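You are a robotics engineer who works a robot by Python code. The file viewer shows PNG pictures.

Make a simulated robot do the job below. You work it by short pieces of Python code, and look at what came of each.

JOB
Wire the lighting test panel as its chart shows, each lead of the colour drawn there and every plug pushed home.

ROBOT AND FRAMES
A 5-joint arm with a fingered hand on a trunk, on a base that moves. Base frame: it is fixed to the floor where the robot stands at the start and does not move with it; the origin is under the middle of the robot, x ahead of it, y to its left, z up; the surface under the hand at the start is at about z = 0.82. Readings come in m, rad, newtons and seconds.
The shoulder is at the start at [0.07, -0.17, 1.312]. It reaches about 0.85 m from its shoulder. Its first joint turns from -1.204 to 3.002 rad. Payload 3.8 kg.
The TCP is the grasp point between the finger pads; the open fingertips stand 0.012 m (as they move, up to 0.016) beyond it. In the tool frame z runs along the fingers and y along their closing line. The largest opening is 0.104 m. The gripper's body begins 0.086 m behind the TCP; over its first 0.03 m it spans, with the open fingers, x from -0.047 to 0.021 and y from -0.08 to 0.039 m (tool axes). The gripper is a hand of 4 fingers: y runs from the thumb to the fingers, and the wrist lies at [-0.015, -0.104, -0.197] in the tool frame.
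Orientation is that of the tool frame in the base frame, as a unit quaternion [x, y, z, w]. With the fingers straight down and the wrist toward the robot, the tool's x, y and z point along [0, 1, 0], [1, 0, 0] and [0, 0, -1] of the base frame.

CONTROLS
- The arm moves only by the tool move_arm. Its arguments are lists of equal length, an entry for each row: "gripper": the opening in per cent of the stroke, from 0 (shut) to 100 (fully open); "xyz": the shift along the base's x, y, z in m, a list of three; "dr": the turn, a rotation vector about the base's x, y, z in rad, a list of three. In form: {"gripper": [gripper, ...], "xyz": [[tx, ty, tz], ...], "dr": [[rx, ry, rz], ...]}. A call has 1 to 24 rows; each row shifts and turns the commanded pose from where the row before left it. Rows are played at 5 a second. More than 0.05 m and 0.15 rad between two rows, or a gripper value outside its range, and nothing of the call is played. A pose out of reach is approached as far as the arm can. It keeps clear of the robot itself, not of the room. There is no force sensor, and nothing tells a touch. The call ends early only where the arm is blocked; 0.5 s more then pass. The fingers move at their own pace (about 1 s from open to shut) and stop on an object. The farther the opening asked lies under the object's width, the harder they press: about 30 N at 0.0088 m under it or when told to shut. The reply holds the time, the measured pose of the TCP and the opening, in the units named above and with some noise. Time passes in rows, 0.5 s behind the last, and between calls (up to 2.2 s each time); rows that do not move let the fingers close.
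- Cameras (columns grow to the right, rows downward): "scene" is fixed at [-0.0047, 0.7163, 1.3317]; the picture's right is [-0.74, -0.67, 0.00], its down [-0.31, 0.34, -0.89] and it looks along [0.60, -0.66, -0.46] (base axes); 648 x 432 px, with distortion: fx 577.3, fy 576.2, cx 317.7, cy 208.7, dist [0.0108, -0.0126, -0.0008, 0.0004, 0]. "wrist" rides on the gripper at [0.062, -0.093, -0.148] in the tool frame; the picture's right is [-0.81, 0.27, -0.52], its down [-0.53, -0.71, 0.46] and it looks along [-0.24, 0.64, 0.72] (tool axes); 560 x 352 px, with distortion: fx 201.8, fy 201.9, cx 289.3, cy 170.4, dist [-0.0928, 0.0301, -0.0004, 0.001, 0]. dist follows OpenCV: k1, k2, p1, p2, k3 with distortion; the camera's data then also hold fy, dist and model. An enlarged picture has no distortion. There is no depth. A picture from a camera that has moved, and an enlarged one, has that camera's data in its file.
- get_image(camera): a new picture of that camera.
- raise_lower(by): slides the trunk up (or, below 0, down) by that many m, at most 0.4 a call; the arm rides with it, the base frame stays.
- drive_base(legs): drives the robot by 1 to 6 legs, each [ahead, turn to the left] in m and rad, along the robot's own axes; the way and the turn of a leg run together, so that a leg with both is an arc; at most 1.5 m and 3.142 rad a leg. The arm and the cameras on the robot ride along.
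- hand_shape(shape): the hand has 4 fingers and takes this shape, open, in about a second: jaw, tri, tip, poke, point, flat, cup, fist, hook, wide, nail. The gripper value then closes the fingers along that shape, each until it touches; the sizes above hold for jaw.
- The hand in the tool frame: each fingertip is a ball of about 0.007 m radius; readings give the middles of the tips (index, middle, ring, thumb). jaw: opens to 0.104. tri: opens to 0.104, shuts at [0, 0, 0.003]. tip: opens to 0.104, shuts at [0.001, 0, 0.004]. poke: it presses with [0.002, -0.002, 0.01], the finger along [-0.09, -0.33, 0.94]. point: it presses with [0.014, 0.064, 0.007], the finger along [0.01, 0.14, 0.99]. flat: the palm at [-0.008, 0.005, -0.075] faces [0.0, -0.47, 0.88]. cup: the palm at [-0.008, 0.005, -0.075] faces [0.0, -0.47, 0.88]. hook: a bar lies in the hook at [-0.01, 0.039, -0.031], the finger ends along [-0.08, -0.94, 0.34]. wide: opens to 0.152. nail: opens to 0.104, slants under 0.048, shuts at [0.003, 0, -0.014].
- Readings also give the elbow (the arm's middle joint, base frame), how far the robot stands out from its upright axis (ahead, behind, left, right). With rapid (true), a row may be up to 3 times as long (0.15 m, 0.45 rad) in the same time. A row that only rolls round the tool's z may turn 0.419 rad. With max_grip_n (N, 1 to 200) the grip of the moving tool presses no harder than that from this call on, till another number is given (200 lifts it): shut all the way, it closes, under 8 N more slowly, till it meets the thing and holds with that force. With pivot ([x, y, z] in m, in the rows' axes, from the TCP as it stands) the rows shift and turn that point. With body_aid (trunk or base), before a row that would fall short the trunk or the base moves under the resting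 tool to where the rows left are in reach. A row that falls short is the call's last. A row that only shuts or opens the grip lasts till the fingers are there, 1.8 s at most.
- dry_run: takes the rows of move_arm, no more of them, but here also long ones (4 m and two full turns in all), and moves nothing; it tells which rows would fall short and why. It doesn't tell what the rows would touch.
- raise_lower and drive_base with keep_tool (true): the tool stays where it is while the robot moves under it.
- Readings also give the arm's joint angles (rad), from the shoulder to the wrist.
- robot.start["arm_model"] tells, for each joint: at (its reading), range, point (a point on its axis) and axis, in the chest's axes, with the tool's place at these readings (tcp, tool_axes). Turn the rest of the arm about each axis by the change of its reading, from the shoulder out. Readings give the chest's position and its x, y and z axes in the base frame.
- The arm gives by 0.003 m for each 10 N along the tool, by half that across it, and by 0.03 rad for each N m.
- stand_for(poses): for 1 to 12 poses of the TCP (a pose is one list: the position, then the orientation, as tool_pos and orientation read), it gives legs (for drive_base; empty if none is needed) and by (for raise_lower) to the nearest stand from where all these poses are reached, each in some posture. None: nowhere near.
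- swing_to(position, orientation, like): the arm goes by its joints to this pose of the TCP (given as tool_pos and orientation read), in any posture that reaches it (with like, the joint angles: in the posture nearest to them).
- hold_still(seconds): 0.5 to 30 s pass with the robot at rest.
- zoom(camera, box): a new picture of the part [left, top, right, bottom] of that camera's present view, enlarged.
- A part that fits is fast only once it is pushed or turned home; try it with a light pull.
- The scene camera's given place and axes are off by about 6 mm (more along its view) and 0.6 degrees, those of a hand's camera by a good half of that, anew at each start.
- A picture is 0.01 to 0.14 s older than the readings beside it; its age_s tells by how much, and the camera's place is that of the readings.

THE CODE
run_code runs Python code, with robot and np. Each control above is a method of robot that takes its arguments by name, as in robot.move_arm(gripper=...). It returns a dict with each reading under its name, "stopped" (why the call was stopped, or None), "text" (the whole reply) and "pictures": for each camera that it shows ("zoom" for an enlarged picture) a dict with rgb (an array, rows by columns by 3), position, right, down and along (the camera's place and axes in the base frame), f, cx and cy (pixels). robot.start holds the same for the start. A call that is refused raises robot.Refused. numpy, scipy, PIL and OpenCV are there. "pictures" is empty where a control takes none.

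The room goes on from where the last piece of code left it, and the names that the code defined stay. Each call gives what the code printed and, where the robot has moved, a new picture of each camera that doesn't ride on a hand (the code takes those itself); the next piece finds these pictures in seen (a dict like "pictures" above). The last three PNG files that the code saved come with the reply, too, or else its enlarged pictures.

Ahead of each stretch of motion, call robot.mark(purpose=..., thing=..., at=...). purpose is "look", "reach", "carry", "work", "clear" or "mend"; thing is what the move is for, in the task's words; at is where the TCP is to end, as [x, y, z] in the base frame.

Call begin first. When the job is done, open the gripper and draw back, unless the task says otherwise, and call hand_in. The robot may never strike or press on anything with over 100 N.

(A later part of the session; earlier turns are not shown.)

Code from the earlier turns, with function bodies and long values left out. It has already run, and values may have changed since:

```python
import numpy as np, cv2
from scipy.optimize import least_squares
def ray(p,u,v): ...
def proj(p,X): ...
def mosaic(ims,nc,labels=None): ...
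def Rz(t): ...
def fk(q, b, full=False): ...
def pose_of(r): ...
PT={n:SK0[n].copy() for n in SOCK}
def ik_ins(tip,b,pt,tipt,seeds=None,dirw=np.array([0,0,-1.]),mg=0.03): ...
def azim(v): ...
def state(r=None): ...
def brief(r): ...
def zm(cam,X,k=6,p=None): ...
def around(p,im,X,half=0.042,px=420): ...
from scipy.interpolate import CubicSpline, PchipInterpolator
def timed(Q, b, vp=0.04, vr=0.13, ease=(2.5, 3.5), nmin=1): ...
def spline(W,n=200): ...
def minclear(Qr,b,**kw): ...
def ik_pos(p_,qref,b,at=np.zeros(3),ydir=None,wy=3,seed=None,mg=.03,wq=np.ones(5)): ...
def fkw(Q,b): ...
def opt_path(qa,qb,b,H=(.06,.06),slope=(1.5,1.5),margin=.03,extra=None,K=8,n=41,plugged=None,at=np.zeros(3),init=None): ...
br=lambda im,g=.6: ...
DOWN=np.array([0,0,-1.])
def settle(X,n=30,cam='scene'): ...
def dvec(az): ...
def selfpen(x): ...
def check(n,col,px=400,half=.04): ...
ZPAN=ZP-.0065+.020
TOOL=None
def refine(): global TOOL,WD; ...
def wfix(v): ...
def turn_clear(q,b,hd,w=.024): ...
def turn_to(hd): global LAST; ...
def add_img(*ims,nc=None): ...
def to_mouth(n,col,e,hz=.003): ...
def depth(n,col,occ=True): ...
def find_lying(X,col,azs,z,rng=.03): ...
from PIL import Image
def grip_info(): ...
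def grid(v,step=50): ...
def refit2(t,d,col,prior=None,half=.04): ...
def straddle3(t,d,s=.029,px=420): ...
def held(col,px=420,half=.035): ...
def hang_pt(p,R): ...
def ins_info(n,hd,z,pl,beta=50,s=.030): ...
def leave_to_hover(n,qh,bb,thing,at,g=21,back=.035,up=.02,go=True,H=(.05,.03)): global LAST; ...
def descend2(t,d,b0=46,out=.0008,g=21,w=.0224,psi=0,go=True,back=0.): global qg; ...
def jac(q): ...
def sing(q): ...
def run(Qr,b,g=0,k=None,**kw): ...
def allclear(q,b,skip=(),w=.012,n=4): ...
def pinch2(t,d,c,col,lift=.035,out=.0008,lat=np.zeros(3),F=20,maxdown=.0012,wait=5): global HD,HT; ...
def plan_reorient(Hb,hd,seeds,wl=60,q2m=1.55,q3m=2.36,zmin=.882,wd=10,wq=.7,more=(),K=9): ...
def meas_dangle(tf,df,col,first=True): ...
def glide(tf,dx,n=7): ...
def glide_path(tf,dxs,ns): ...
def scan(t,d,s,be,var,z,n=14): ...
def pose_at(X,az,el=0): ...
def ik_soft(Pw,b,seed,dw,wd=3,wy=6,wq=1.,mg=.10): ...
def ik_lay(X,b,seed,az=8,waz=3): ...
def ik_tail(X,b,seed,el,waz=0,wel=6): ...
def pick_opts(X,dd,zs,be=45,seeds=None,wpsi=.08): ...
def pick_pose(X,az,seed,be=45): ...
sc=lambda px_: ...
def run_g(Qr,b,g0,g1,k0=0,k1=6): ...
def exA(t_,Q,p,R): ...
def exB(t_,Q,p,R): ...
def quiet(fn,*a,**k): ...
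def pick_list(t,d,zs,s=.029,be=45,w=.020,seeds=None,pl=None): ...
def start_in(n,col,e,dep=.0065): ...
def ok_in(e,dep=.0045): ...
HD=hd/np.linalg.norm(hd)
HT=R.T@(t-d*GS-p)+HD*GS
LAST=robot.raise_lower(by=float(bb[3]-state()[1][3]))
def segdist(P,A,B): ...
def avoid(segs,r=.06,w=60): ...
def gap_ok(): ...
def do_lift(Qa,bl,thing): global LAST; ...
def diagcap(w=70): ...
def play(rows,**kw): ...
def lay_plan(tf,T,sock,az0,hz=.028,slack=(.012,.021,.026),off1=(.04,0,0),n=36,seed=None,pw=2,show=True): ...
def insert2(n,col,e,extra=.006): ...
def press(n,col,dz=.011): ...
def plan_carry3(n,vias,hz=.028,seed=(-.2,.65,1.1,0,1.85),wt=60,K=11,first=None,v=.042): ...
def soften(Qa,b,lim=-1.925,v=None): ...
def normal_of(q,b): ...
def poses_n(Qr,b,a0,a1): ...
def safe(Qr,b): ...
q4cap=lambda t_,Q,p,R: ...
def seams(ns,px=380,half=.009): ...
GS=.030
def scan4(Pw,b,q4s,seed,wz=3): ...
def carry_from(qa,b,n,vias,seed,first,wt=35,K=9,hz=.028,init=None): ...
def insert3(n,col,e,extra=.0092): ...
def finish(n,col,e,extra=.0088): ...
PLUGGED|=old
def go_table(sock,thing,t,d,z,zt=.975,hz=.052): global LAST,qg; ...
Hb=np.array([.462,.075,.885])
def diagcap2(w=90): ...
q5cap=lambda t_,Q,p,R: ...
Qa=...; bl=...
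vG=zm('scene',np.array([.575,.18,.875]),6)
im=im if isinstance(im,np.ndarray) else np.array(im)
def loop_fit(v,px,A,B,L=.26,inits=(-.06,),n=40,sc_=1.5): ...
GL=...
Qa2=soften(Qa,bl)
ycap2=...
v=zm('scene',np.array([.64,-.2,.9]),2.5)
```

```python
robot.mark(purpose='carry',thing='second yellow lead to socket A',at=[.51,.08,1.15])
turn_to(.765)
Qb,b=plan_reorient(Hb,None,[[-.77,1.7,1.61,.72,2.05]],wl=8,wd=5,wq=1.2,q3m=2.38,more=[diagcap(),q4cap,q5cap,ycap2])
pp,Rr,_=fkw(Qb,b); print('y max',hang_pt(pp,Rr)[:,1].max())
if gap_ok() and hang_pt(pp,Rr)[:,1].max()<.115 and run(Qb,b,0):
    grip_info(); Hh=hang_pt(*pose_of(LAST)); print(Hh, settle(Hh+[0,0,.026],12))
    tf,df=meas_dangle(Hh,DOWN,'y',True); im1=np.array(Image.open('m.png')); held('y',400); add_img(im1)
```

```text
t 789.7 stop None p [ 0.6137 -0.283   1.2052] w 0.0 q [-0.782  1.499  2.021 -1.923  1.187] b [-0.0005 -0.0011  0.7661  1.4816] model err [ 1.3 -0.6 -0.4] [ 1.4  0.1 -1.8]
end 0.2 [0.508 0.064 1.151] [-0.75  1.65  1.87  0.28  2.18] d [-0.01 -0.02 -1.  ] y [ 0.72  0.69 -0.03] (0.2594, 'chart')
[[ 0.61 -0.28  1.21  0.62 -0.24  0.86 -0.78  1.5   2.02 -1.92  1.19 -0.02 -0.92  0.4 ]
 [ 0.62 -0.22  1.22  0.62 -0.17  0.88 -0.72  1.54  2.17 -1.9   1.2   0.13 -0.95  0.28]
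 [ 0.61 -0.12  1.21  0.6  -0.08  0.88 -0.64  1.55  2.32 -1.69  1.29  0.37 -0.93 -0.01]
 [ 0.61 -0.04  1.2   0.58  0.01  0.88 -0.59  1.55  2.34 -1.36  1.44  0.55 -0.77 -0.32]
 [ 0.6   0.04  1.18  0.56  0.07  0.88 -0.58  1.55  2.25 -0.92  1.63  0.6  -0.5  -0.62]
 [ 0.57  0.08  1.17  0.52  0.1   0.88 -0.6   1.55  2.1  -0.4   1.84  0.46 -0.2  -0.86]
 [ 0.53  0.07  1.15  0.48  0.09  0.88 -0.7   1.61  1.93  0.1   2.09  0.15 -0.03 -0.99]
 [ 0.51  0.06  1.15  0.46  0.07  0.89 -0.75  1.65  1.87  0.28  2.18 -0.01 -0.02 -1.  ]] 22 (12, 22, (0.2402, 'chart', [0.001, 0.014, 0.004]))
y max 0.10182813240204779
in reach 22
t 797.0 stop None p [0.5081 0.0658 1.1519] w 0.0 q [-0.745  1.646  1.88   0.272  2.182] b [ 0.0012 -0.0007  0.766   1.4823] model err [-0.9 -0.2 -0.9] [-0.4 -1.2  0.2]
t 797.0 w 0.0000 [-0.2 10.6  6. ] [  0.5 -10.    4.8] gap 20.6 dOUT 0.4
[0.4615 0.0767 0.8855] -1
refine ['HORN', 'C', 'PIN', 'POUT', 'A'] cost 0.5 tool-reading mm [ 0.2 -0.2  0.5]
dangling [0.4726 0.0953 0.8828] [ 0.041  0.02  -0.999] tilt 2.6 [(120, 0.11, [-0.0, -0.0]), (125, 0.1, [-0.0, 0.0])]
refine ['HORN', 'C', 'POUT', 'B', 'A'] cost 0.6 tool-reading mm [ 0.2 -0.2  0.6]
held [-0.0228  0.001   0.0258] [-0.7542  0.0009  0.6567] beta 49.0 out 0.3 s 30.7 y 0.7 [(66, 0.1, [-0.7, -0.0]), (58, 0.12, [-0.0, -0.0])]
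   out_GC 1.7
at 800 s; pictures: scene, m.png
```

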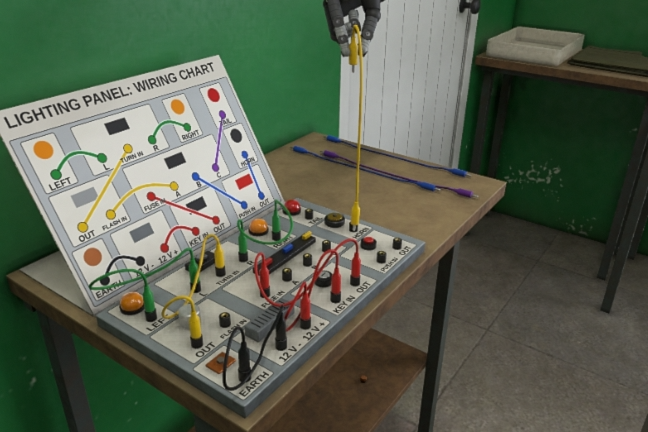

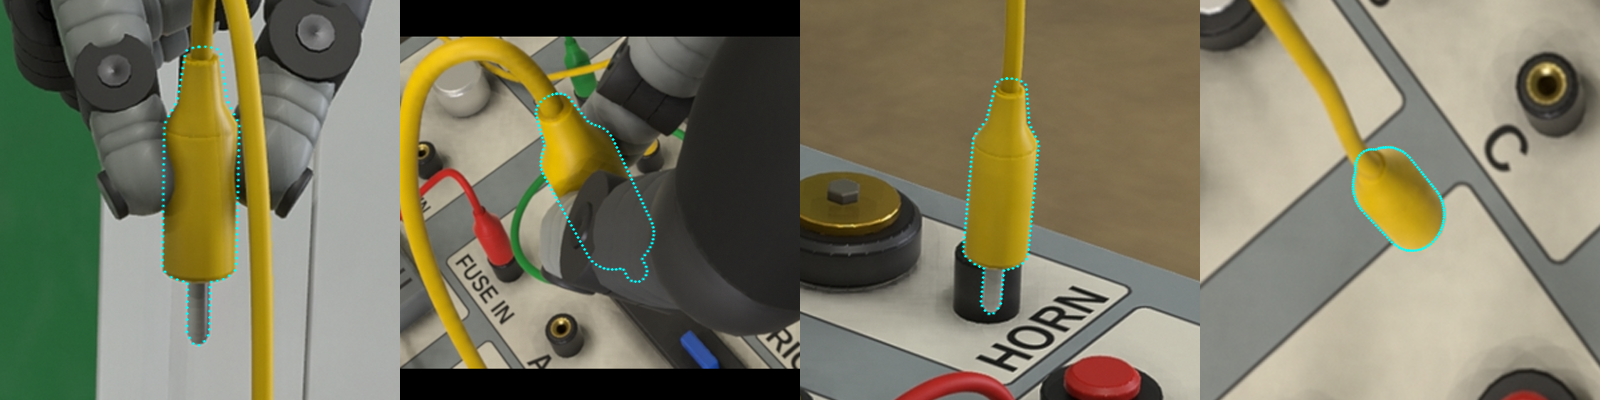

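```python
tf2,df2=meas_dangle(tf,df,'y',False)
w=wfix(zm('wrist',np.array([.53,.2,.89]),3)); im=br(w['rgb'],.8).copy()
for u in proj(w,GL[0]): cv2.circle(im,tuple(np.round(u).astype(int).tolist()),2,(255,0,255),-1)
Image.fromarray(im).resize((im.shape[1]*2,im.shape[0]*2),Image.LANCZOS).save('m.png')
```

```text
refine ['HORN', 'C', 'PIN', 'POUT', 'B', 'A'] cost 0.5 tool-reading mm [ 0.2 -0.2  0.5]
dangling [0.4726 0.0952 0.8828] [ 0.041  0.019 -0.999] tilt 2.6 [(118, 0.15, [-0.0, -0.0]), (123, 0.12, [-0.1, 0.1])]
at 800 s; pictures: m.png
```

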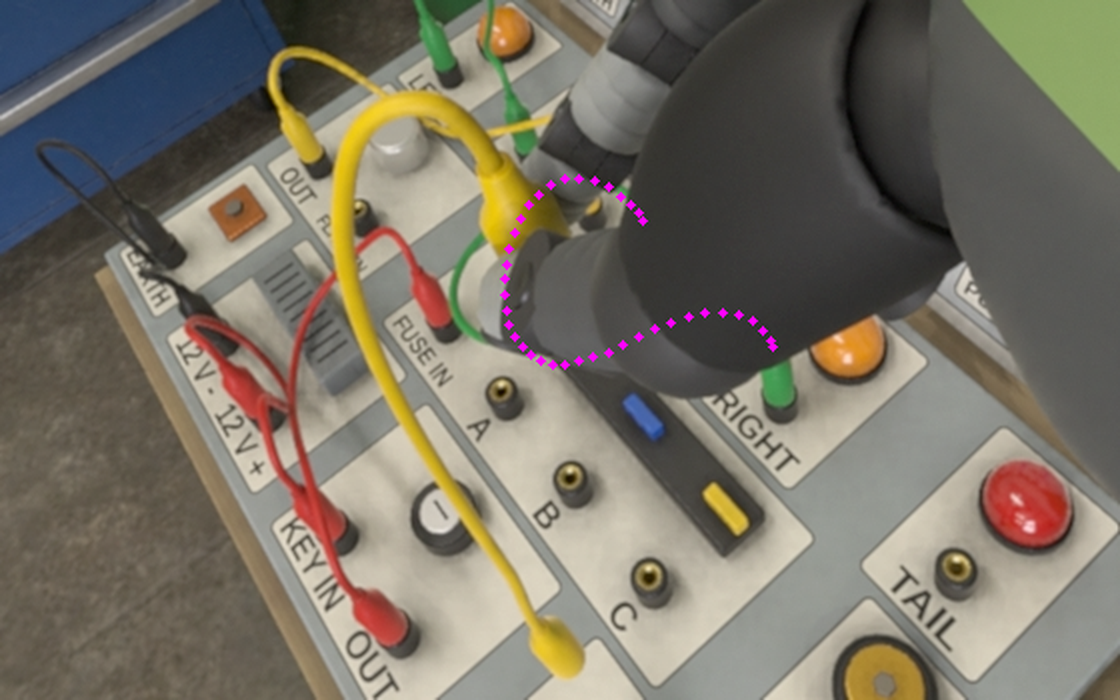

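```python
GL=loop_fit(vG,[(243,305),(240,250),(236,222),(222,217),(210,245),(220,290),(250,330),(300,372),(370,402),(450,421),(520,424),(590,408),(650,365),(685,305),(692,245),(678,180),(645,118),(600,72),(565,42),(547,35),(546,70),(547,128)],PT['R']+[0,0,.039],PT['RIGHT']+[0,0,.039],L=.29,inits=(-.09,)); print(GL[0][::3].round(3).tolist())
im=br(w['rgb'],.8).copy()
for u in proj(w,GL[0]): cv2.circle(im,tuple(np.round(u).astype(int).tolist()),1,(255,0,255),-1)
Image.fromarray(im).resize((840,525),Image.LANCZOS).save('m.png')
def lay_plan2(Wp,sock,seed=None,hz=.028,n=36,v=[.018,.026,.028,.024]):
    q0,b=state(); q1=ik_ins(PT[sock]+[0,0,hz],b,HD,HT,[np.array(seed if seed is not None else [0,.35,1.2,-.2,1.45])]).x; p1,R1=fk(q1,b); print('end',p1,'tool az %.0f'%azim(R1[:,2]),q1)
    Wp=np.r_[np.array(Wp),[p1]]; s=np.r_[0,np.cumsum(np.linalg.norm(np.diff(Wp,axis=0),axis=1))]; Pm=PchipInterpolator(s/s[-1],Wp); f=np.linspace(0,1,n); Pp=Pm(f)
    qa=ik_pos(Pp[0],q0,b)
    def ex(t,Q,p,R):
        D=np.linalg.norm(p[:,None]-Pm(np.linspace(0,1,150))[None],axis=2); j=D.argmin(1); return np.r_[(p-Pm(j/149)).ravel()*150,(R@HD-DOWN).ravel()*2,selfpen(Q)*80]
    Qi=[qa]
    for k in range(1,n): Qi.append(ik_pos(Pp[k],qa+(q1-qa)*f[k]**.7,b,seed=Qi[-1],mg=.05))
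    Q=opt_path(qa,q1,b,H=(0,0),slope=(0,0),extra=ex,K=10,init=np.array(Qi))
    Qa=timed(spline([q0,qa],20),b,.009,.1,(1,0),4); Qb=timed(Q,b,v,.14,(0,3)); Qr=np.r_[Qa,Qb[1:]]
    pp,Rr,_=fkw(Qr,b); print(np.c_[pp,Qr,Rr@HD,np.degrees(np.arctan2(Rr[:,1,2],Rr[:,0,2]))].round(3)[::2])
    print('path error',np.linalg.norm(fkw(Q,b)[0][:,None]-Pm(np.linspace(0,1,400))[None],axis=2).min(1).max(),len(Qr),minclear(Qr,b)); return Qr,b
tf=tf2; p0=fk(*state())[0]; P0=p0+np.array([.453,.086,ZPAN-.003])-tf; print(P0)
Qr,b=lay_plan2([P0,(.496,.088,1.096),(.500,.138,1.057),(.496,.19,.996),(.495,.207,.95)],'A')
```

```text
-0.09 7.1
[[0.587, 0.224, 0.894], [0.58, 0.229, 0.914], [0.568, 0.245, 0.924], [0.55, 0.258, 0.923], [0.529, 0.259, 0.918], [0.51, 0.248, 0.913], [0.5, 0.228, 0.91], [0.502, 0.207, 0.913], [0.515, 0.189, 0.919], [0.532, 0.177, 0.925], [0.553, 0.169, 0.927], [0.574, 0.161, 0.925], [0.59, 0.151, 0.914], [0.596, 0.144, 0.894]]
[0.4894 0.0568 1.1066]
end [0.4994 0.2102 0.917 ] tool az 85 [-0.1341  0.1237  1.4137 -0.2651  1.2333]
[[  0.509   0.066   1.153  -0.745   1.646   1.88    0.272   2.182   0.046  -0.089  -0.995 135.464]
 [  0.506   0.063   1.142  -0.744   1.565   1.9     0.215   2.168   0.029  -0.066  -0.997 130.694]
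 [  0.5     0.06    1.127  -0.743   1.456   1.927   0.139   2.15    0.005  -0.038  -0.999 124.801]
 [  0.493   0.058   1.113  -0.742   1.347   1.953   0.063   2.131  -0.021  -0.012  -1.    119.411]
 [  0.492   0.069   1.103  -0.682   1.129   2.01   -0.102   2.031   0.013   0.045  -0.999 107.323]
 [  0.498   0.1     1.089  -0.542   0.759   2.07   -0.381   1.813   0.059   0.079  -0.995  90.946]
 [  0.5     0.136   1.059  -0.395   0.448   2.026  -0.573   1.578   0.03    0.043  -0.999  83.852]
 [  0.498   0.172   1.022  -0.292   0.268   1.895  -0.582   1.397   0.006   0.013  -1.     83.929]
 [  0.495   0.199   0.976  -0.218   0.166   1.698  -0.464   1.288  -0.002   0.008  -1.     85.087]
 [  0.497   0.209   0.932  -0.159   0.128   1.493  -0.317   1.243  -0.002   0.004  -1.     85.512]
 [  0.499   0.21    0.917  -0.134   0.124   1.414  -0.265   1.233   0.     -0.     -1.     85.476]]
path error 0.0004006833494368132 21 (20, 21, (0.0442, 'FUSE', [0.0, -0.014, 0.003]))
at 800 s; pictures: m.png
```

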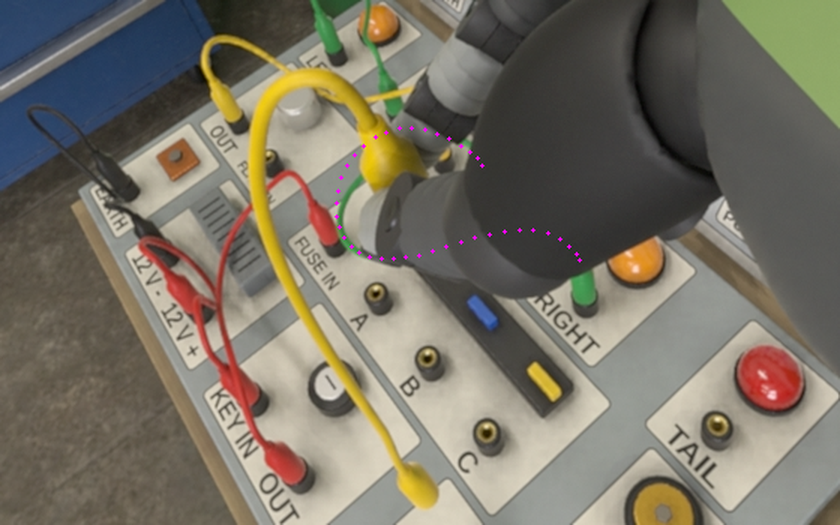

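```python
Qr,b=quiet(lay_plan2,[P0,(.496,.088,1.096),(.499,.138,1.057),(.493,.19,.996),(.487,.206,.955),(.489,.209,.928)],'A'); print(len(Qr),minclear(Qr,b),fkw(Qr,b)[0][-7:].round(3))
robot.mark(purpose='carry',thing='plug of the second yellow lead to socket A',at=[float(x) for x in fk(Qr[-1],b)[0]])
if run(Qr,b,0):
    grip_info(); e=check('A','y')
    v=zm('scene',np.array([.49,.19,.87]),3.5); add_img(np.array(Image.fromarray(br(v['rgb'],.8)).resize((600,400),Image.LANCZOS)))
```

```text
21 (20, 21, (0.0442, 'FUSE', [0.0, -0.014, 0.003])) [[0.496 0.174 1.02 ]
 [0.493 0.189 0.997]
 [0.489 0.201 0.974]
 [0.487 0.207 0.949]
 [0.49  0.209 0.929]
 [0.496 0.21  0.919]
 [0.499 0.21  0.917]]
in reach 21
t 804.4 stop None p [0.4982 0.2093 0.9183] w 0.0 q [-0.136  0.127  1.428 -0.283  1.237] b [ 0.0007 -0.001   0.766   1.481 ] model err [-1.6  0.2  0.2] [ 3.4  0.  -0.2]
t 804.4 w 0.0000 [ 1.2 11.5  6.2] [  0.4 -10.7   3. ] gap 22.4 dOUT 2.9
refine ['FLASH'] cost 0.5 tool-reading mm [ 1.   0.4 -0.8]
held [-0.0225  0.0012  0.0254] [-0.753  -0.0024  0.658 ] beta 48.9 out 0.4 s 31.2 y 0.8 [(98, 0.09, [-0.5, 0.2]), (59, 0.16, [0.1, -0.2])]
tip-A [ 0.2 -0.2 28.9] dir [-0.007  0.    -1.   ] tips [0.0012, 0.0115, 0.0062] [0.0004, -0.0107, 0.003]
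at 804 s; pictures: scene, m.png
```

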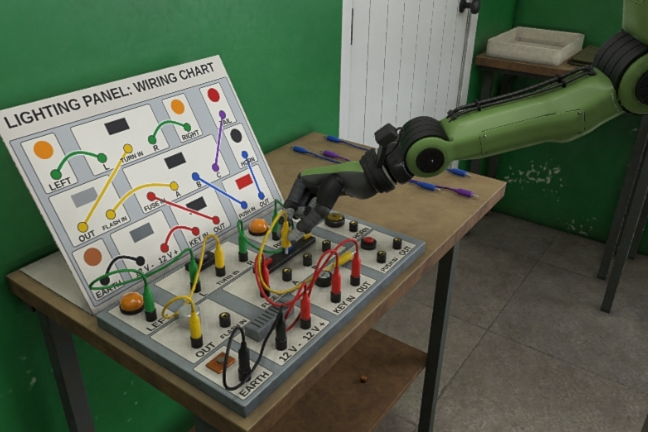

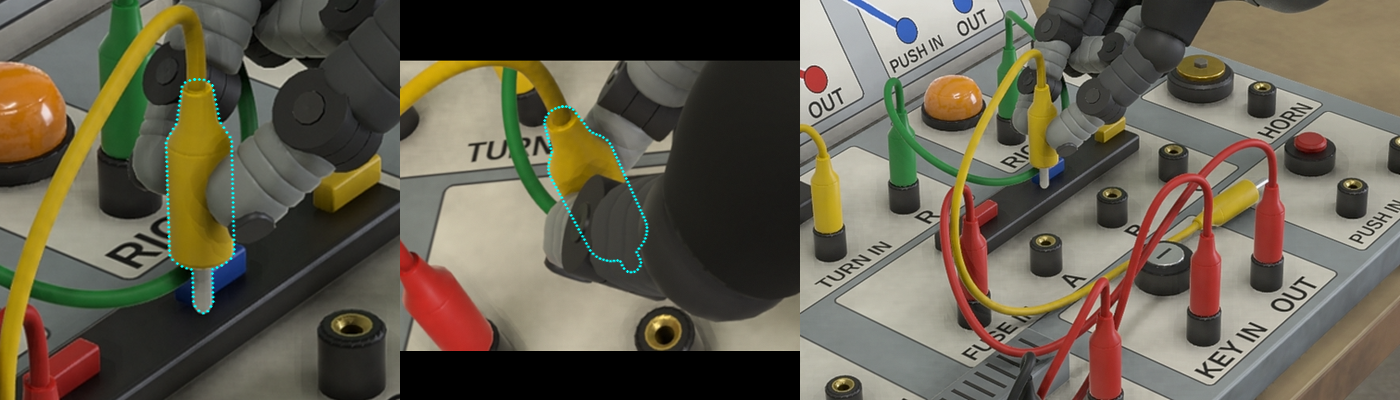

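```python
refine(); vs=zm('scene',np.array([.53,.205,.89]),6); vw=wfix(zm('wrist',np.array([.51,.225,.895]),3))
a_=np.array(grid(vs,50)); b_=np.array(grid(vw,50)); print(a_.shape,b_.shape,vw['rgb'].shape)
H_=max(a_.shape[0],b_.shape[0]); im=np.zeros((H_,a_.shape[1]+b_.shape[1],3),np.uint8); im[:a_.shape[0],:a_.shape[1]]=a_; im[:b_.shape[0],a_.shape[1]:]=b_
Image.fromarray(im).resize((int(im.shape[1]*.85),int(H_*.85)),Image.LANCZOS).save('m.png')
```

```text
refine ['FLASH'] cost 0.4 tool-reading mm [ 1.   0.4 -0.8]
(654, 972, 3) (525, 840, 3) (350, 560, 3)
at 804 s; pictures: m.png
```

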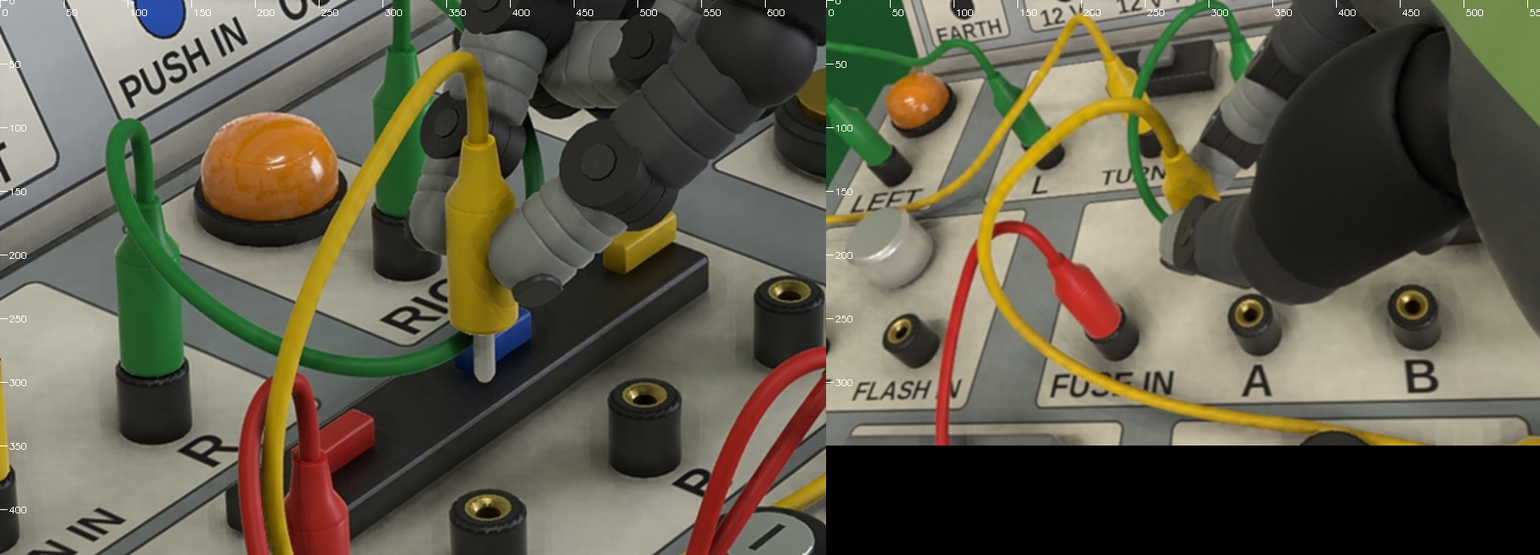

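```python
def tri_curve(va,ca,vb,cb):
    ca=np.array(ca,float); s=np.r_[0,np.cumsum(np.linalg.norm(np.diff(ca,axis=0),axis=1))]; Pa=CubicSpline(s,ca)(np.linspace(0,s[-1],200)); oa=va['position']; ob=vb['position']; RA=np.array([ray(va,*u)[1] for u in Pa]); out=[]
    for u in cb:
        rb=ray(vb,*u)[1]; n=np.cross(RA,rb); dist=np.abs(n@(ob-oa))/np.linalg.norm(n,axis=1); j=dist.argmin(); k=np.linalg.lstsq(np.c_[RA[j],-rb],ob-oa,rcond=None)[0]; out.append(np.r_[oa+RA[j]*k[0],dist[j],j])
    return np.array(out)
print(tri_curve(vs,np.array([(130,125),(115,160),(130,230),(200,310),(300,357),(400,368),(465,348),(510,300),(532,230),(533,160)])/1.275,vw,(np.array([(1165,30),(1140,90),(1135,150),(1148,200),(1165,220)])-[826,0])/1.275).round(4))
print(TOOL[0]+TOOL[1]@HT, PT['A'])
```

```text
[[  0.5731   0.2418   0.9123   0.      14.    ]
 [  0.5544   0.2495   0.9028   0.0001  42.    ]
 [  0.5343   0.2481   0.8962   0.      71.    ]
 [  0.5174   0.2403   0.8923   0.0002  99.    ]
 [  0.487    0.2144   0.9287   0.0001 188.    ]]
[0.5006 0.214  0.8839] [0.5007 0.2146 0.8549]
at 804 s; pictures: none, as the robot has not moved
```

```python
e=to_mouth('A','y',e,hz=.0025)
v=zm('scene',PT['A']+[0,0,.02],6); add_img(around(v,br(v['rgb'],.8),PT['A']+[0,0,.012],.03,380))
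```

```text
t 805.7 stop None p [0.4994 0.2105 0.8926] w 0.0 q [-0.101  0.117  1.288 -0.169  1.227] b [ 0.0008 -0.0009  0.766   1.481 ] model err [-0.7  1.2  0.6] [ 2.1 -0.4 -2.1]
refine ['FLASH'] cost 0.4 tool-reading mm [-0.2 -1.  -0.5]
held [-0.0226  0.001   0.0263] [-0.7465 -0.0014  0.6653] beta 48.3 out 0.1 s 31.0 y 0.9 [(98, 0.08, [-0.8, 0.1]), (59, 0.11, [0.2, -0.1])]
tip-A [0.5 0.5 2.9] dir [ 0.001  0.016 -1.   ] tips [0.0012, 0.0115, 0.0062] [-0.0002, -0.0112, 0.0051]
at 806 s; pictures: scene, m.png
```

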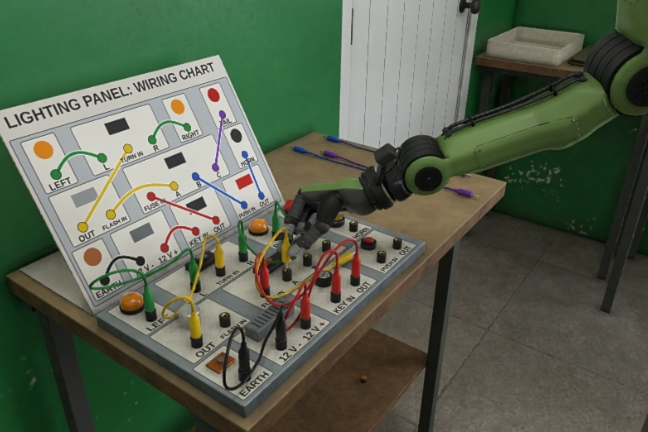

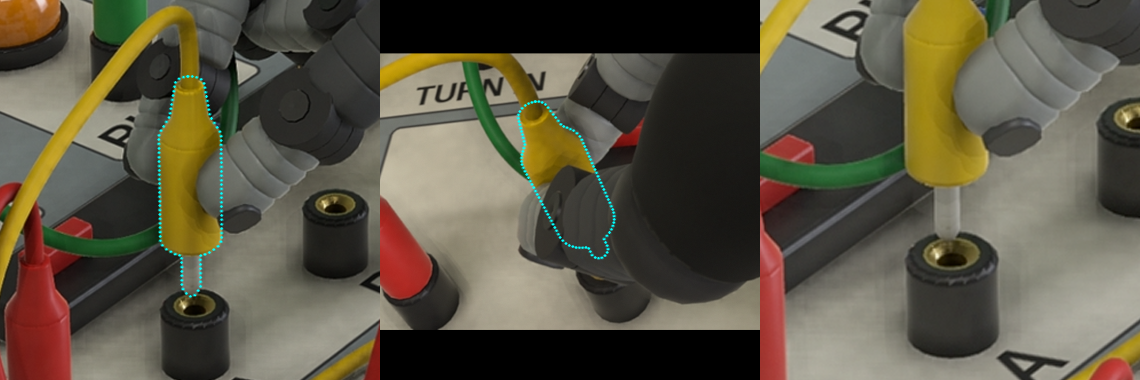

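```python
e=start_in('A','y',e,dep=.007); im0=np.array(Image.open('m.png'))[:,:380]
if ok_in(e,.0036) and gap_ok():
    dp=finish('A','y',e,.0095); add_img(im0)
```

```text
t 807.0 stop None p [0.4993 0.2096 0.8827] w 0.0 q [-0.087  0.112  1.243 -0.141  1.211] b [-0.0006 -0.002   0.766   1.4815] model err [ 1.4  0.9 -0.9] [-1.8 -0.  -0.3]
t 807.0 w 0.0000 [ 2.7 10.   6. ] [  1.  -10.8   4.6] gap 20.9 dOUT 2.2
refine ['FLASH'] cost 0.6 tool-reading mm [-0.8  0.2  0.2]
held [-0.0214  0.0016  0.0249] [-0.7737  0.0387  0.6323] beta 50.7 out 0.5 s 30.5 y 0.8 [(97, 0.06, [-0.6, -0.0]), (61, 0.17, [0.1, -0.1])]
tip-A [ 0.3 -0.1 -4.5] dir [ 0.041 -0.04  -0.998] tips [0.0027, 0.01, 0.006] [0.001, -0.0108, 0.0046]
t 808.5 stop None p [0.5    0.2088 0.8726] w 0.0 q [-0.059  0.11   1.157 -0.068  1.21 ] b [-0.0027 -0.0027  0.7658  1.4814] model err [1.2 0.1 0.2] [-0.2 -2.5  0.1]
A depth mm 13.32 lean [ 0.002 -0.021] [(99, 0.06, [-0.0, -0.0])]
hand moved 10.2 of 18.4
t 808.5 w 0.0000 [0.3 9.9 4.9] [  1.  -10.8   4.6] gap 20.7 dOUT -0.2
t 809.5 stop None p [0.4995 0.2093 0.875 ] w 0.0 q [-0.077  0.112  1.201 -0.108  1.211] b [ 0.0004 -0.0002  0.7664  1.4803] model err [0.5 0.3 0.1] [1.3 0.7 0.2]
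A depth mm 13.34 lean [ 0.016 -0.005] [(97, 0.05, [-0.0, -0.0])]
t 809.5 w 0.0000 [0.3 9.9 4.9] [ -0.5 -11.2   2.4] gap 21.3 dOUT 2.4
at 809 s; pictures: scene, m.png
```

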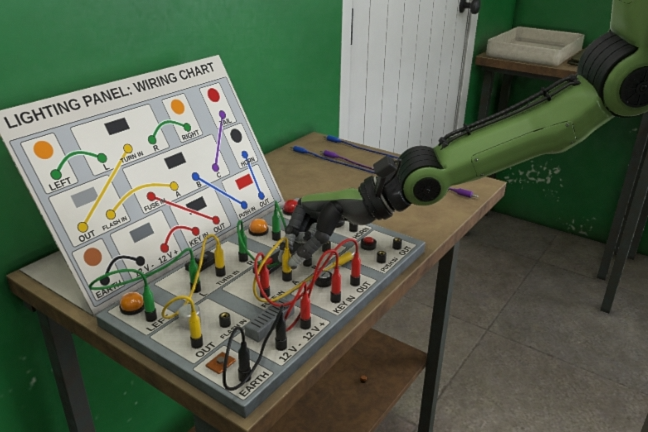

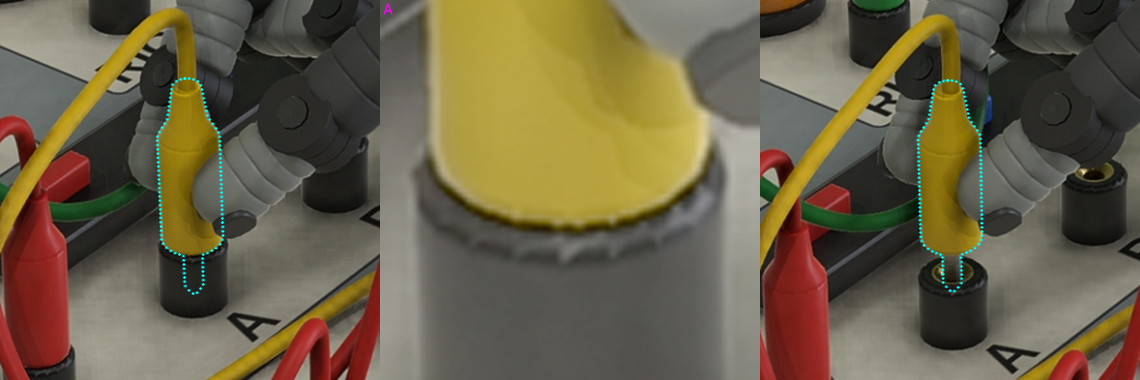

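```python
PLUGGED.add('A')
(t,d),im=find_lying(np.array([.462,.125,.8463]),'y',range(235,285,5),z=.8463); Image.fromarray(im).save('m.png')
q0,b=state(); print('grip',t-d*GS)
out=pick_list(t,d,[1.48,1.46],s=.030,be=45,w=.0205,seeds={'pos':[np.r_[-.3,.55,1.3,-1.7,1.51,1.65,0,np.radians(44)]]})
for c_,x,bb in out:
    p,R=fk(x[:5],bb); print('cam',(p+R@np.array([.062,-.093,-.148])).round(3)); print([c[:2] for c in allclear(x[:5],bb,['panel','table'],.0205,6)])
    print([ins_info('FLASH',x[5],bb[3],PLUGGED,be_) for be_ in (45,50)])
```

```text
found 8.6 [0.4688 0.0967 0.8448] az -84.8 el -6.3 [(93, 0.08, [-0.0, 0.0])]
grip [0.4661 0.1264 0.848 ]
pos 1.480: 0.0 [-0.54  0.56  1.37 -1.55  1.59  1.81] psi -0 be 45 [(-0.0031, 'KOUT'), (0.0018, 'panel'), (0.0108, 'B')]
pos 1.460: 0.0 [-0.55  0.59  1.47 -1.62  1.57  1.77] psi -0 be 45 [(-0.0031, 'KOUT'), (0.0018, 'panel'), (0.0108, 'B')]
cam [0.361 0.261 0.929]
[(-0.0031, 'KOUT'), (0.0108, 'B'), (0.0165, 'C'), (0.018, 'A'), (0.021, 'KIN'), (0.0273, 'key')]
['138:8L', '135:8L']
cam [0.361 0.261 0.929]
[(-0.0031, 'KOUT'), (0.0108, 'B'), (0.0165, 'C'), (0.018, 'A'), (0.021, 'KIN'), (0.0273, 'key')]
['140:6L', '138:4L']
at 809 s; pictures: m.png
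```

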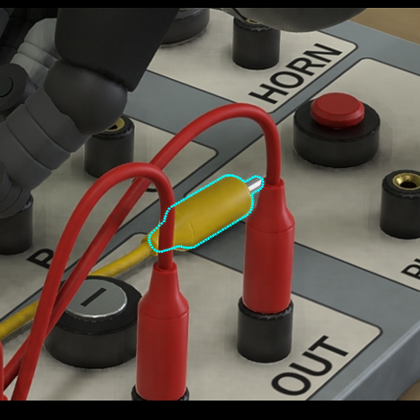

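```python
for z in (1.48,1.44):
  for az in (262,266,270):
    for be in (45,49):
        dd=dvec(az); dd[2]=-.07; dd/=np.linalg.norm(dd); tt=np.array([.4678,.1255,.8468])+dd*.03
        o=quiet(pick_list,tt,dd,[z],s=.03,be=be,w=.0195,seeds={'pos':[np.r_[-.25,.52,1.23,-1.78,1.51,1.64,0,np.radians(be)]]})[0]
        print(z,az,be,'hd %.2f'%o[1][5],o[1][:5].round(2),[c[:2] for c in allclear(o[1][:5],o[2],['panel','table'],.0195,4)],ins_info('FLASH',o[1][5],z,PLUGGED,49))
```

```text
1.48 262 45 hd 1.68 [-0.31  0.53  1.21 -1.67  1.53] [(0.0046, 'KOUT'), (0.0107, 'B'), (0.0107, 'C'), (0.0166, 'A')] 130:12TURN
1.48 262 49 hd 1.66 [-0.35  0.54  1.28 -1.64  1.57] [(0.0044, 'KOUT'), (0.0104, 'C'), (0.0128, 'B'), (0.0215, 'key')] 128:12TURN
1.48 266 45 hd 1.72 [-0.37  0.54  1.25 -1.64  1.53] [(0.0022, 'KOUT'), (0.0098, 'B'), (0.0124, 'C'), (0.0149, 'A')] 132:13TURN
1.48 266 49 hd 1.69 [-0.41  0.55  1.32 -1.61  1.58] [(0.0023, 'KOUT'), (0.0118, 'B'), (0.0121, 'C'), (0.0211, 'A')] 131:12TURN
1.48 270 45 hd 1.76 [-0.44  0.55  1.29 -1.6   1.54] [(0.0001, 'KOUT'), (0.0092, 'B'), (0.0135, 'C'), (0.0141, 'A')] 134:10L
1.48 270 49 hd 1.74 [-0.47  0.56  1.35 -1.57  1.59] [(0.0007, 'KOUT'), (0.011, 'B'), (0.0133, 'C'), (0.0201, 'A')] 133:11L
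1.44 262 45 hd 1.62 [-0.34  0.57  1.41 -1.81  1.49] [(0.0046, 'KOUT'), (0.0107, 'B'), (0.0107, 'C'), (0.0166, 'A')] 131:12TURN
1.44 262 49 hd 1.59 [-0.36  0.57  1.47 -1.78  1.53] [(0.0044, 'KOUT'), (0.0104, 'C'), (0.0128, 'B'), (0.0215, 'key')] 129:12TURN
1.44 266 45 hd 1.65 [-0.4   0.58  1.45 -1.78  1.49] [(0.0022, 'KOUT'), (0.0098, 'B'), (0.0124, 'C'), (0.0149, 'A')] 134:10L
1.44 266 49 hd 1.63 [-0.42  0.59  1.5  -1.75  1.53] [(0.0023, 'KOUT'), (0.0118, 'B'), (0.0121, 'C'), (0.0211, 'A')] 132:12L
1.44 270 45 hd 1.69 [-0.46  0.59  1.48 -1.75  1.5 ] [(0.0001, 'KOUT'), (0.0092, 'B'), (0.0135, 'C'), (0.0141, 'A')] 137:6L
1.44 270 49 hd 1.66 [-0.48  0.6   1.54 -1.71  1.54] [(0.0007, 'KOUT'), (0.011, 'B'), (0.0133, 'C'), (0.0201, 'A')] 135:8L
at 809 s; pictures: none, as the robot has not moved
```

```python
dd=dvec(266); dd[2]=-.07; dd/=np.linalg.norm(dd); tt=np.array([.4678,.1255,.8468])+dd*.03
c_,x,bb=pick_list(tt,dd,[b[3]],s=.03,be=46,w=.0195,seeds={'pos':[np.r_[-.25,.52,1.23,-1.78,1.51,1.64,0,np.radians(46)]]})[0]
qg=x[:5]; pg,Rg=fk(qg,bb); qh=ik_pos(pg+[0,0,.07],qg,bb,ydir=Rg[:,1],wy=3,mg=.08); print(qh,fk(qh,b)[0],turn_clear(qh,b,bb[2])); p,R=fk(qh,bb); print('cam',p+R@np.array([.062,-.093,-.148]))
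ok=quiet(leave_to_hover,'A',qh,b,'second plug of the second yellow lead',tt-dd*.03,back=.03,up=.035); print(ok); brief(LAST)
(t,d),im=find_lying(tt-dd*.026,'y',range(255,285,5),z=.8463); depth('A','y',False)
v=zm('scene',np.array([.49,.2,.87]),3.2); Image.fromarray(mosaic([im,seams(['A'],420)],2)).save('m.png'); add_img(np.array(Image.fromarray(br(v['rgb'],.8)).resize((630,420),Image.LANCZOS)))
```

```text
pos 1.480: 0.0 [-0.38  0.54  1.27 -1.63  1.54  1.71] psi -0 be 46 [(0.0006, 'panel'), (0.0022, 'KOUT'), (0.0103, 'B')]
[-0.4164  0.6059  1.4641 -1.9271  1.4267] [ 0.3785 -0.3041  0.9211] (0.0325, 'KOUT', [0.0, -0.028, -0.017])
cam [0.3778 0.2836 0.9654]
True
t 815.4 stop None p [ 0.3791 -0.3028  0.922 ] w 0.0246 q [-0.408  0.606  1.461 -1.929  1.428] b [ 0.0003 -0.0009  0.766   1.4805] model err [-1.9 -0.1  0.6] [ 0.5  0.7 -0.3]
found 8.8 [0.4682 0.0963 0.8454] az -87.5 el -3.7 [(90, 0.07, [-0.0, 0.0])]
A depth mm 13.18 lean [0.024 0.003] [(122, 0.06, [-0.0, -0.0])]
at 815 s; pictures: scene, m.png
```

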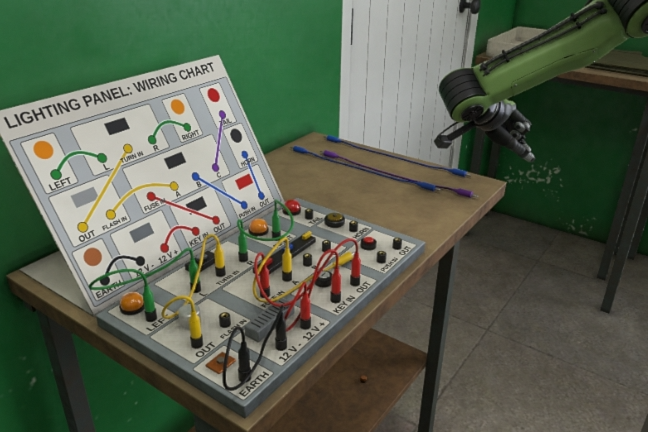

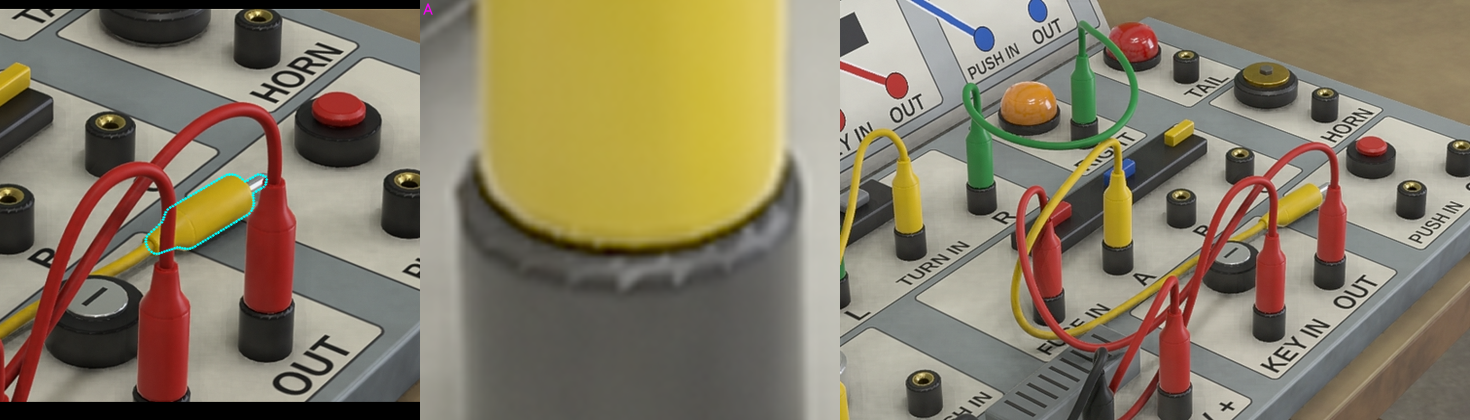

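```python
v=zm('scene',np.array([.475,.27,.875]),6); Image.fromarray(br(v['rgb'],.8)).resize((1296,872),Image.LANCZOS).save('m.png')
```

```text
at 815 s; pictures: m.png
```

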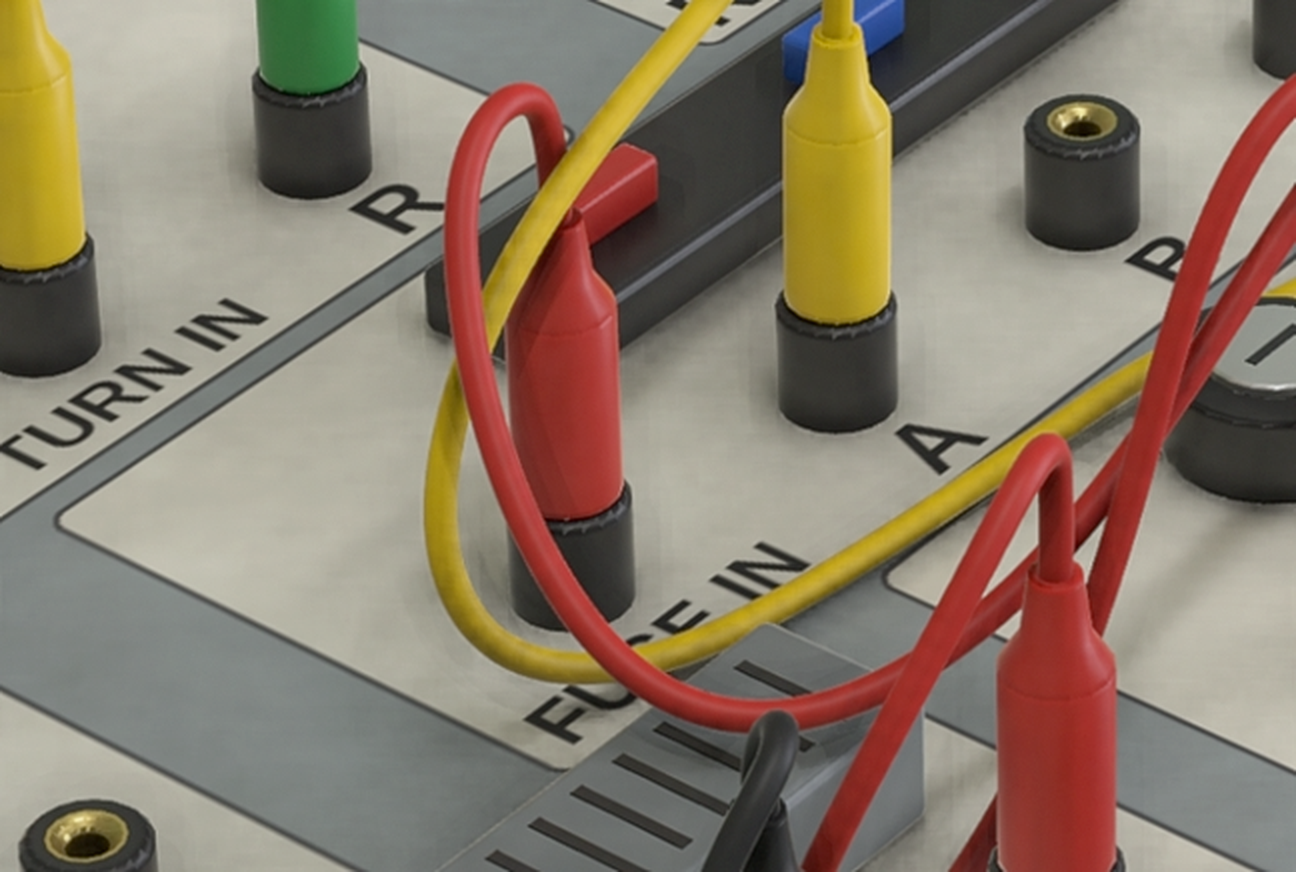

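```python
robot.mark(purpose='reach',thing='second plug of the second yellow lead',at=[float(x) for x in (t-d*GS)])
turn_to(1.71)
t,d=refit2(t,d,'y',prior=lambda t_,d_:np.array([((t_-d_*.014)[2]-.8463)/.0005,d_[2]/.1])); print(t,d,azim(d),t-d*GS)
```

```text
t 818.3 stop None p [0.4647 0.1454 0.9218] w 0.0246 q [-0.41   0.606  1.464 -1.93   1.424] b [ 0.0007 -0.0008  1.7396  1.4805] model err [0.7 1.7 0.1] [-3.6 -0.6 -2.7]
refine ['B', 'PIN'] cost 1.6 tool-reading mm [-1.  -1.5  0.4]
moved mm [-0.6 -0.6  0.4] grip pt [ 0.7 -0.5 -0.8] [-0.0013 -0.9997 -0.023 ] [(102, 0.08, [0.0, 0.0]), (82, 0.06, [-0.0, -0.1])]
[0.4676 0.0958 0.8458] [-0.0013 -0.9997 -0.023 ] -90.07329282144855 [0.4676 0.1258 0.8465]
at 818 s; pictures: scene, m.png
```

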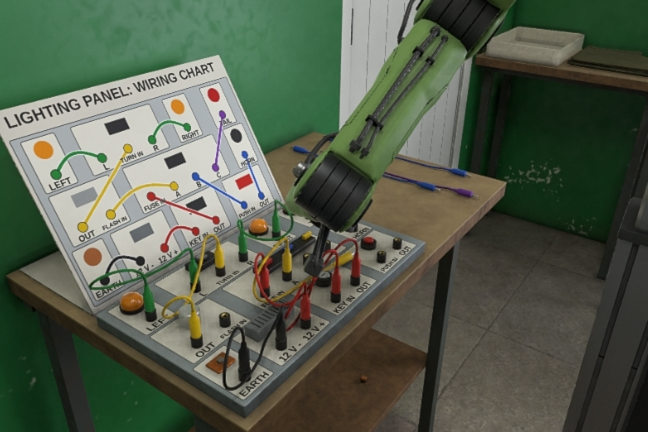

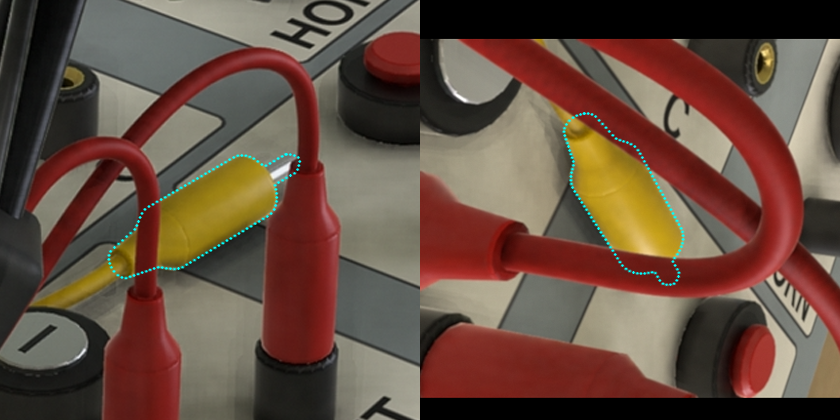

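```python
dh=Rz(np.radians(-1.5))@d; X=t-d*GS+[.0015,0,0]
c=descend2(X+dh*GS,dh,46,out=.0012,g=19,w=.0205,psi=0)
if c is not None: c=straddle3(t,d,GS)
```

```text
grasp 0.03 [-0.4    0.545  1.257 -1.611  1.53 ] [47.5 -0.1]
every row is in reach [(0.0067, 'KOUT'), (0.0044, 'KOUT'), (0.0026, 'KOUT'), (0.0025, 'KOUT')]
t 819.9 stop None p [0.4689 0.1262 0.8518] w 0.0167 q [-0.408  0.546  1.264 -1.614  1.534] b [ 0.0005 -0.0005  1.7387  1.4805] model err [-1.3 -0.   0.6] [ 3.   0.2 -3.6]
refine [] cost 0.3 tool-reading mm [ 0.4 -0.  -0.1]
plug - GC: along -2.0 y 0.2 out 2.4 dir in tool [-0.738  0.003  0.675] w 0.0167 [[-0.0002, 0.0163, 0.0035], [-0.0003, -0.0182, 0.003]]
refine [] cost 0.3 tool-reading mm [ 0.4 -0.  -0.1]
plug - GC: along -2.0 y -1.3 out 2.4 dir in tool [-0.738  0.029  0.675] w 0.0167 [[-0.0002, 0.0163, 0.0035], [-0.0003, -0.0182, 0.003]]
at 820 s; pictures: scene, m.png
```

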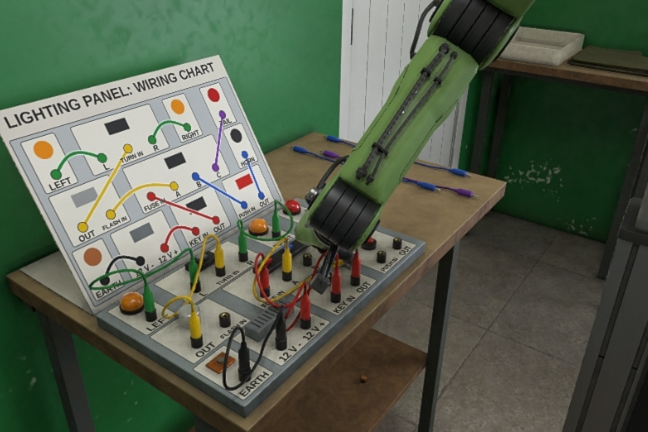

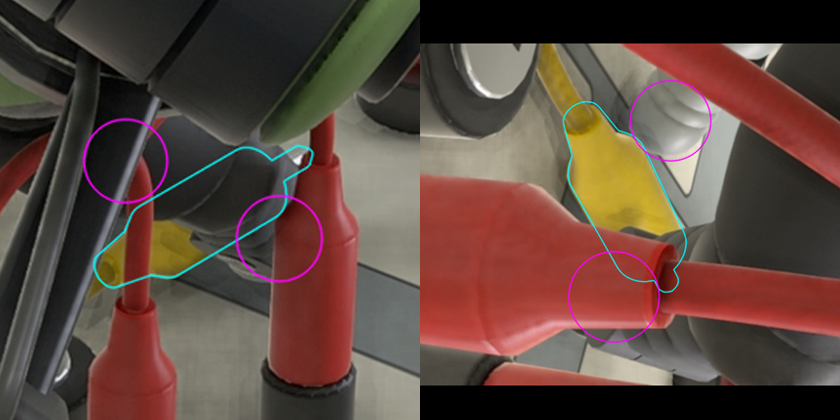

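```python
R_=TOOL[1]; ct=R_.T@c; ct[1]*=.6
V=pinch2(t,d,R_@ct,'y',lift=.035,out=.0008,lat=np.array([.003,0,0]),F=20,maxdown=.0015,wait=6)
```

```text
t 821.8 stop None p [0.4705 0.1284 0.8517] w 0.0023 q [-0.408  0.548  1.264 -1.613  1.536] b [ 0.     -0.0009  1.7387  1.4805] model err [-0.4  1.9  0. ] [ 3.3  1.  -0. ]
t 821.8 w 0.0023 [ 0.9 11.1  4.5] [-0.4 -9.9  2.2] gap 21.2 dOUT 2.6
t 823.2 stop None p [0.4729 0.126  0.8846] w 0.0023 q [-0.414  0.574  1.34  -1.772  1.504] b [ 0.0005 -0.0006  1.7387  1.4805] model err [1.  0.3 0.7] [1.9 1.2 2.9]
t 823.2 w 0.0023 [0.6 9.6 5.3] [ -0.3 -12.6   3.4] gap 22.3 dOUT 2.0
refine ['B', 'PIN'] cost 0.5 tool-reading mm [-0.7  0.5 -0.3]
held [-0.021  -0.      0.0229] [-0.7755  0.0353  0.6304] beta 50.9 out 1.1 s 28.1 y 0.5 [(24, 0.1, [-0.1, -0.2]), (54, 0.12, [-0.0, -0.0])]
   out_GC 1.7
at 823 s; pictures: scene, m.png
```

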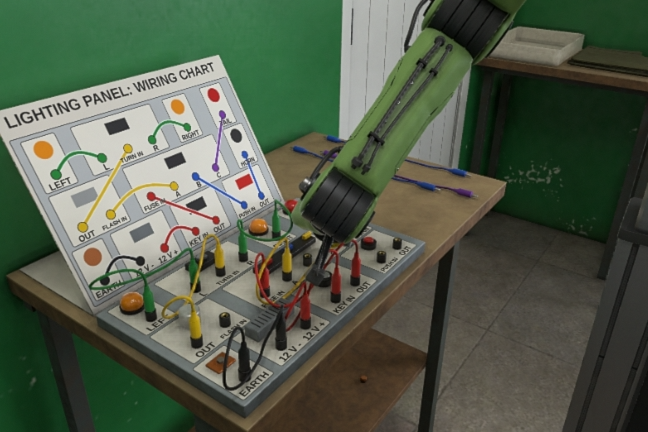

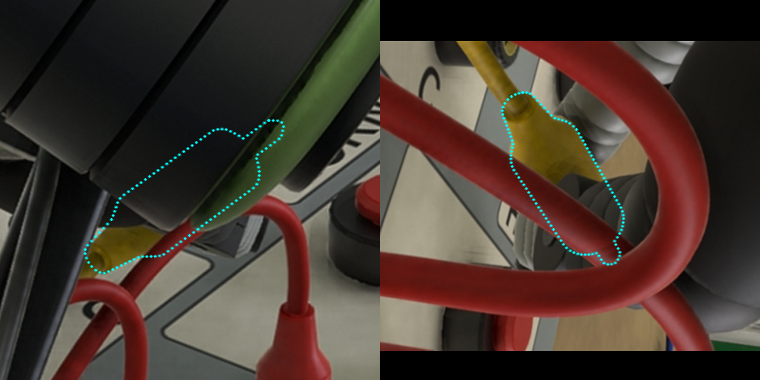

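```python
q0,b=state()
Qr=carry_from(q0,b,'FLASH',[(.22,(.47,.13,.975)),(.5,(.46,.25,1.03)),(.8,(.48,.34,.99))],(-.6,.7,1.2,.3,1.7),'A',wt=35,K=9)
for q in Qr[:10:2]: p,R=fk(q,b); print((p+R@np.array([.062,-.093,-.148])).round(3),end=' ')
```

```text
end 0.0 [-0.49  0.78  0.78  0.7   1.96] az 140 home 0.0 [(0.0076, 'TURN', [-0.03, 0.025, -0.085]), (0.0117, 'L', [-0.01, 0.032, -0.07])]
23 (0, 23, (0.0144, 'KOUT', [0.0, -0.027, -0.033]))
[-0.41  0.57  1.34 -1.77  1.5 ] tip [0.471 0.095 0.883] dist 0.075 dir [-0.01 -0.99  0.12] (0.0151, 'KOUT')
[-0.54  0.62  1.54 -1.78  1.5 ] tip [0.477 0.093 0.906] dist 0.073 dir [ 0.11 -0.99  0.09] (0.0319, 'KOUT')
[-0.78  0.77  1.88 -1.73  1.52] tip [0.484 0.104 0.955] dist 0.089 dir [ 0.38 -0.93  0.02] (0.0701, 'KOUT')
[-0.94  0.95  2.07 -1.62  1.54] tip [0.488 0.142 0.989] dist 0.107 dir [ 0.61 -0.79 -0.06] (0.0967, 'KOUT')
[-1.04  1.16  2.14 -1.44  1.58] tip [0.489 0.201 1.004] dist 0.126 dir [ 0.8  -0.59 -0.13] (0.109, 'A')
[-1.08  1.35  2.05 -1.1   1.64] tip [0.488 0.268 0.988] dist 0.141 dir [ 0.88 -0.39 -0.27] (0.0996, 'FUSE')
[-1.06  1.38  1.86 -0.7   1.71] tip [0.492 0.31  0.961] dist 0.152 dir [ 0.83 -0.3  -0.47] (0.0883, 'FUSE')
[-0.98  1.3   1.64 -0.31  1.78] tip [0.494 0.333 0.94 ] dist 0.161 dir [ 0.68 -0.27 -0.68] (0.0672, 'FOUT')
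[-0.87  1.16  1.42  0.04  1.84] tip [0.497 0.343 0.926] dist 0.162 dir [ 0.48 -0.23 -0.85] (0.0556, 'FOUT')
[-0.72  0.99  1.17  0.34  1.89] tip [0.496 0.345 0.91 ] dist 0.153 dir [ 0.26 -0.15 -0.95] (0.0467, 'FOUT')
[-0.56  0.83  0.9   0.6   1.94] tip [0.49  0.344 0.89 ] dist 0.14 dir [ 0.07 -0.05 -1.  ] (0.0349, 'L')
[-0.49  0.78  0.78  0.7   1.96] tip [0.487 0.344 0.883] dist 0.136 dir [ 0. -0. -1.] (0.0264, 'L')
[0.382 0.279 0.938] [0.368 0.264 0.968] [0.337 0.235 1.032] [0.316 0.225 1.081] [0.309 0.231 1.111]
at 823 s; pictures: none, as the robot has not moved
```

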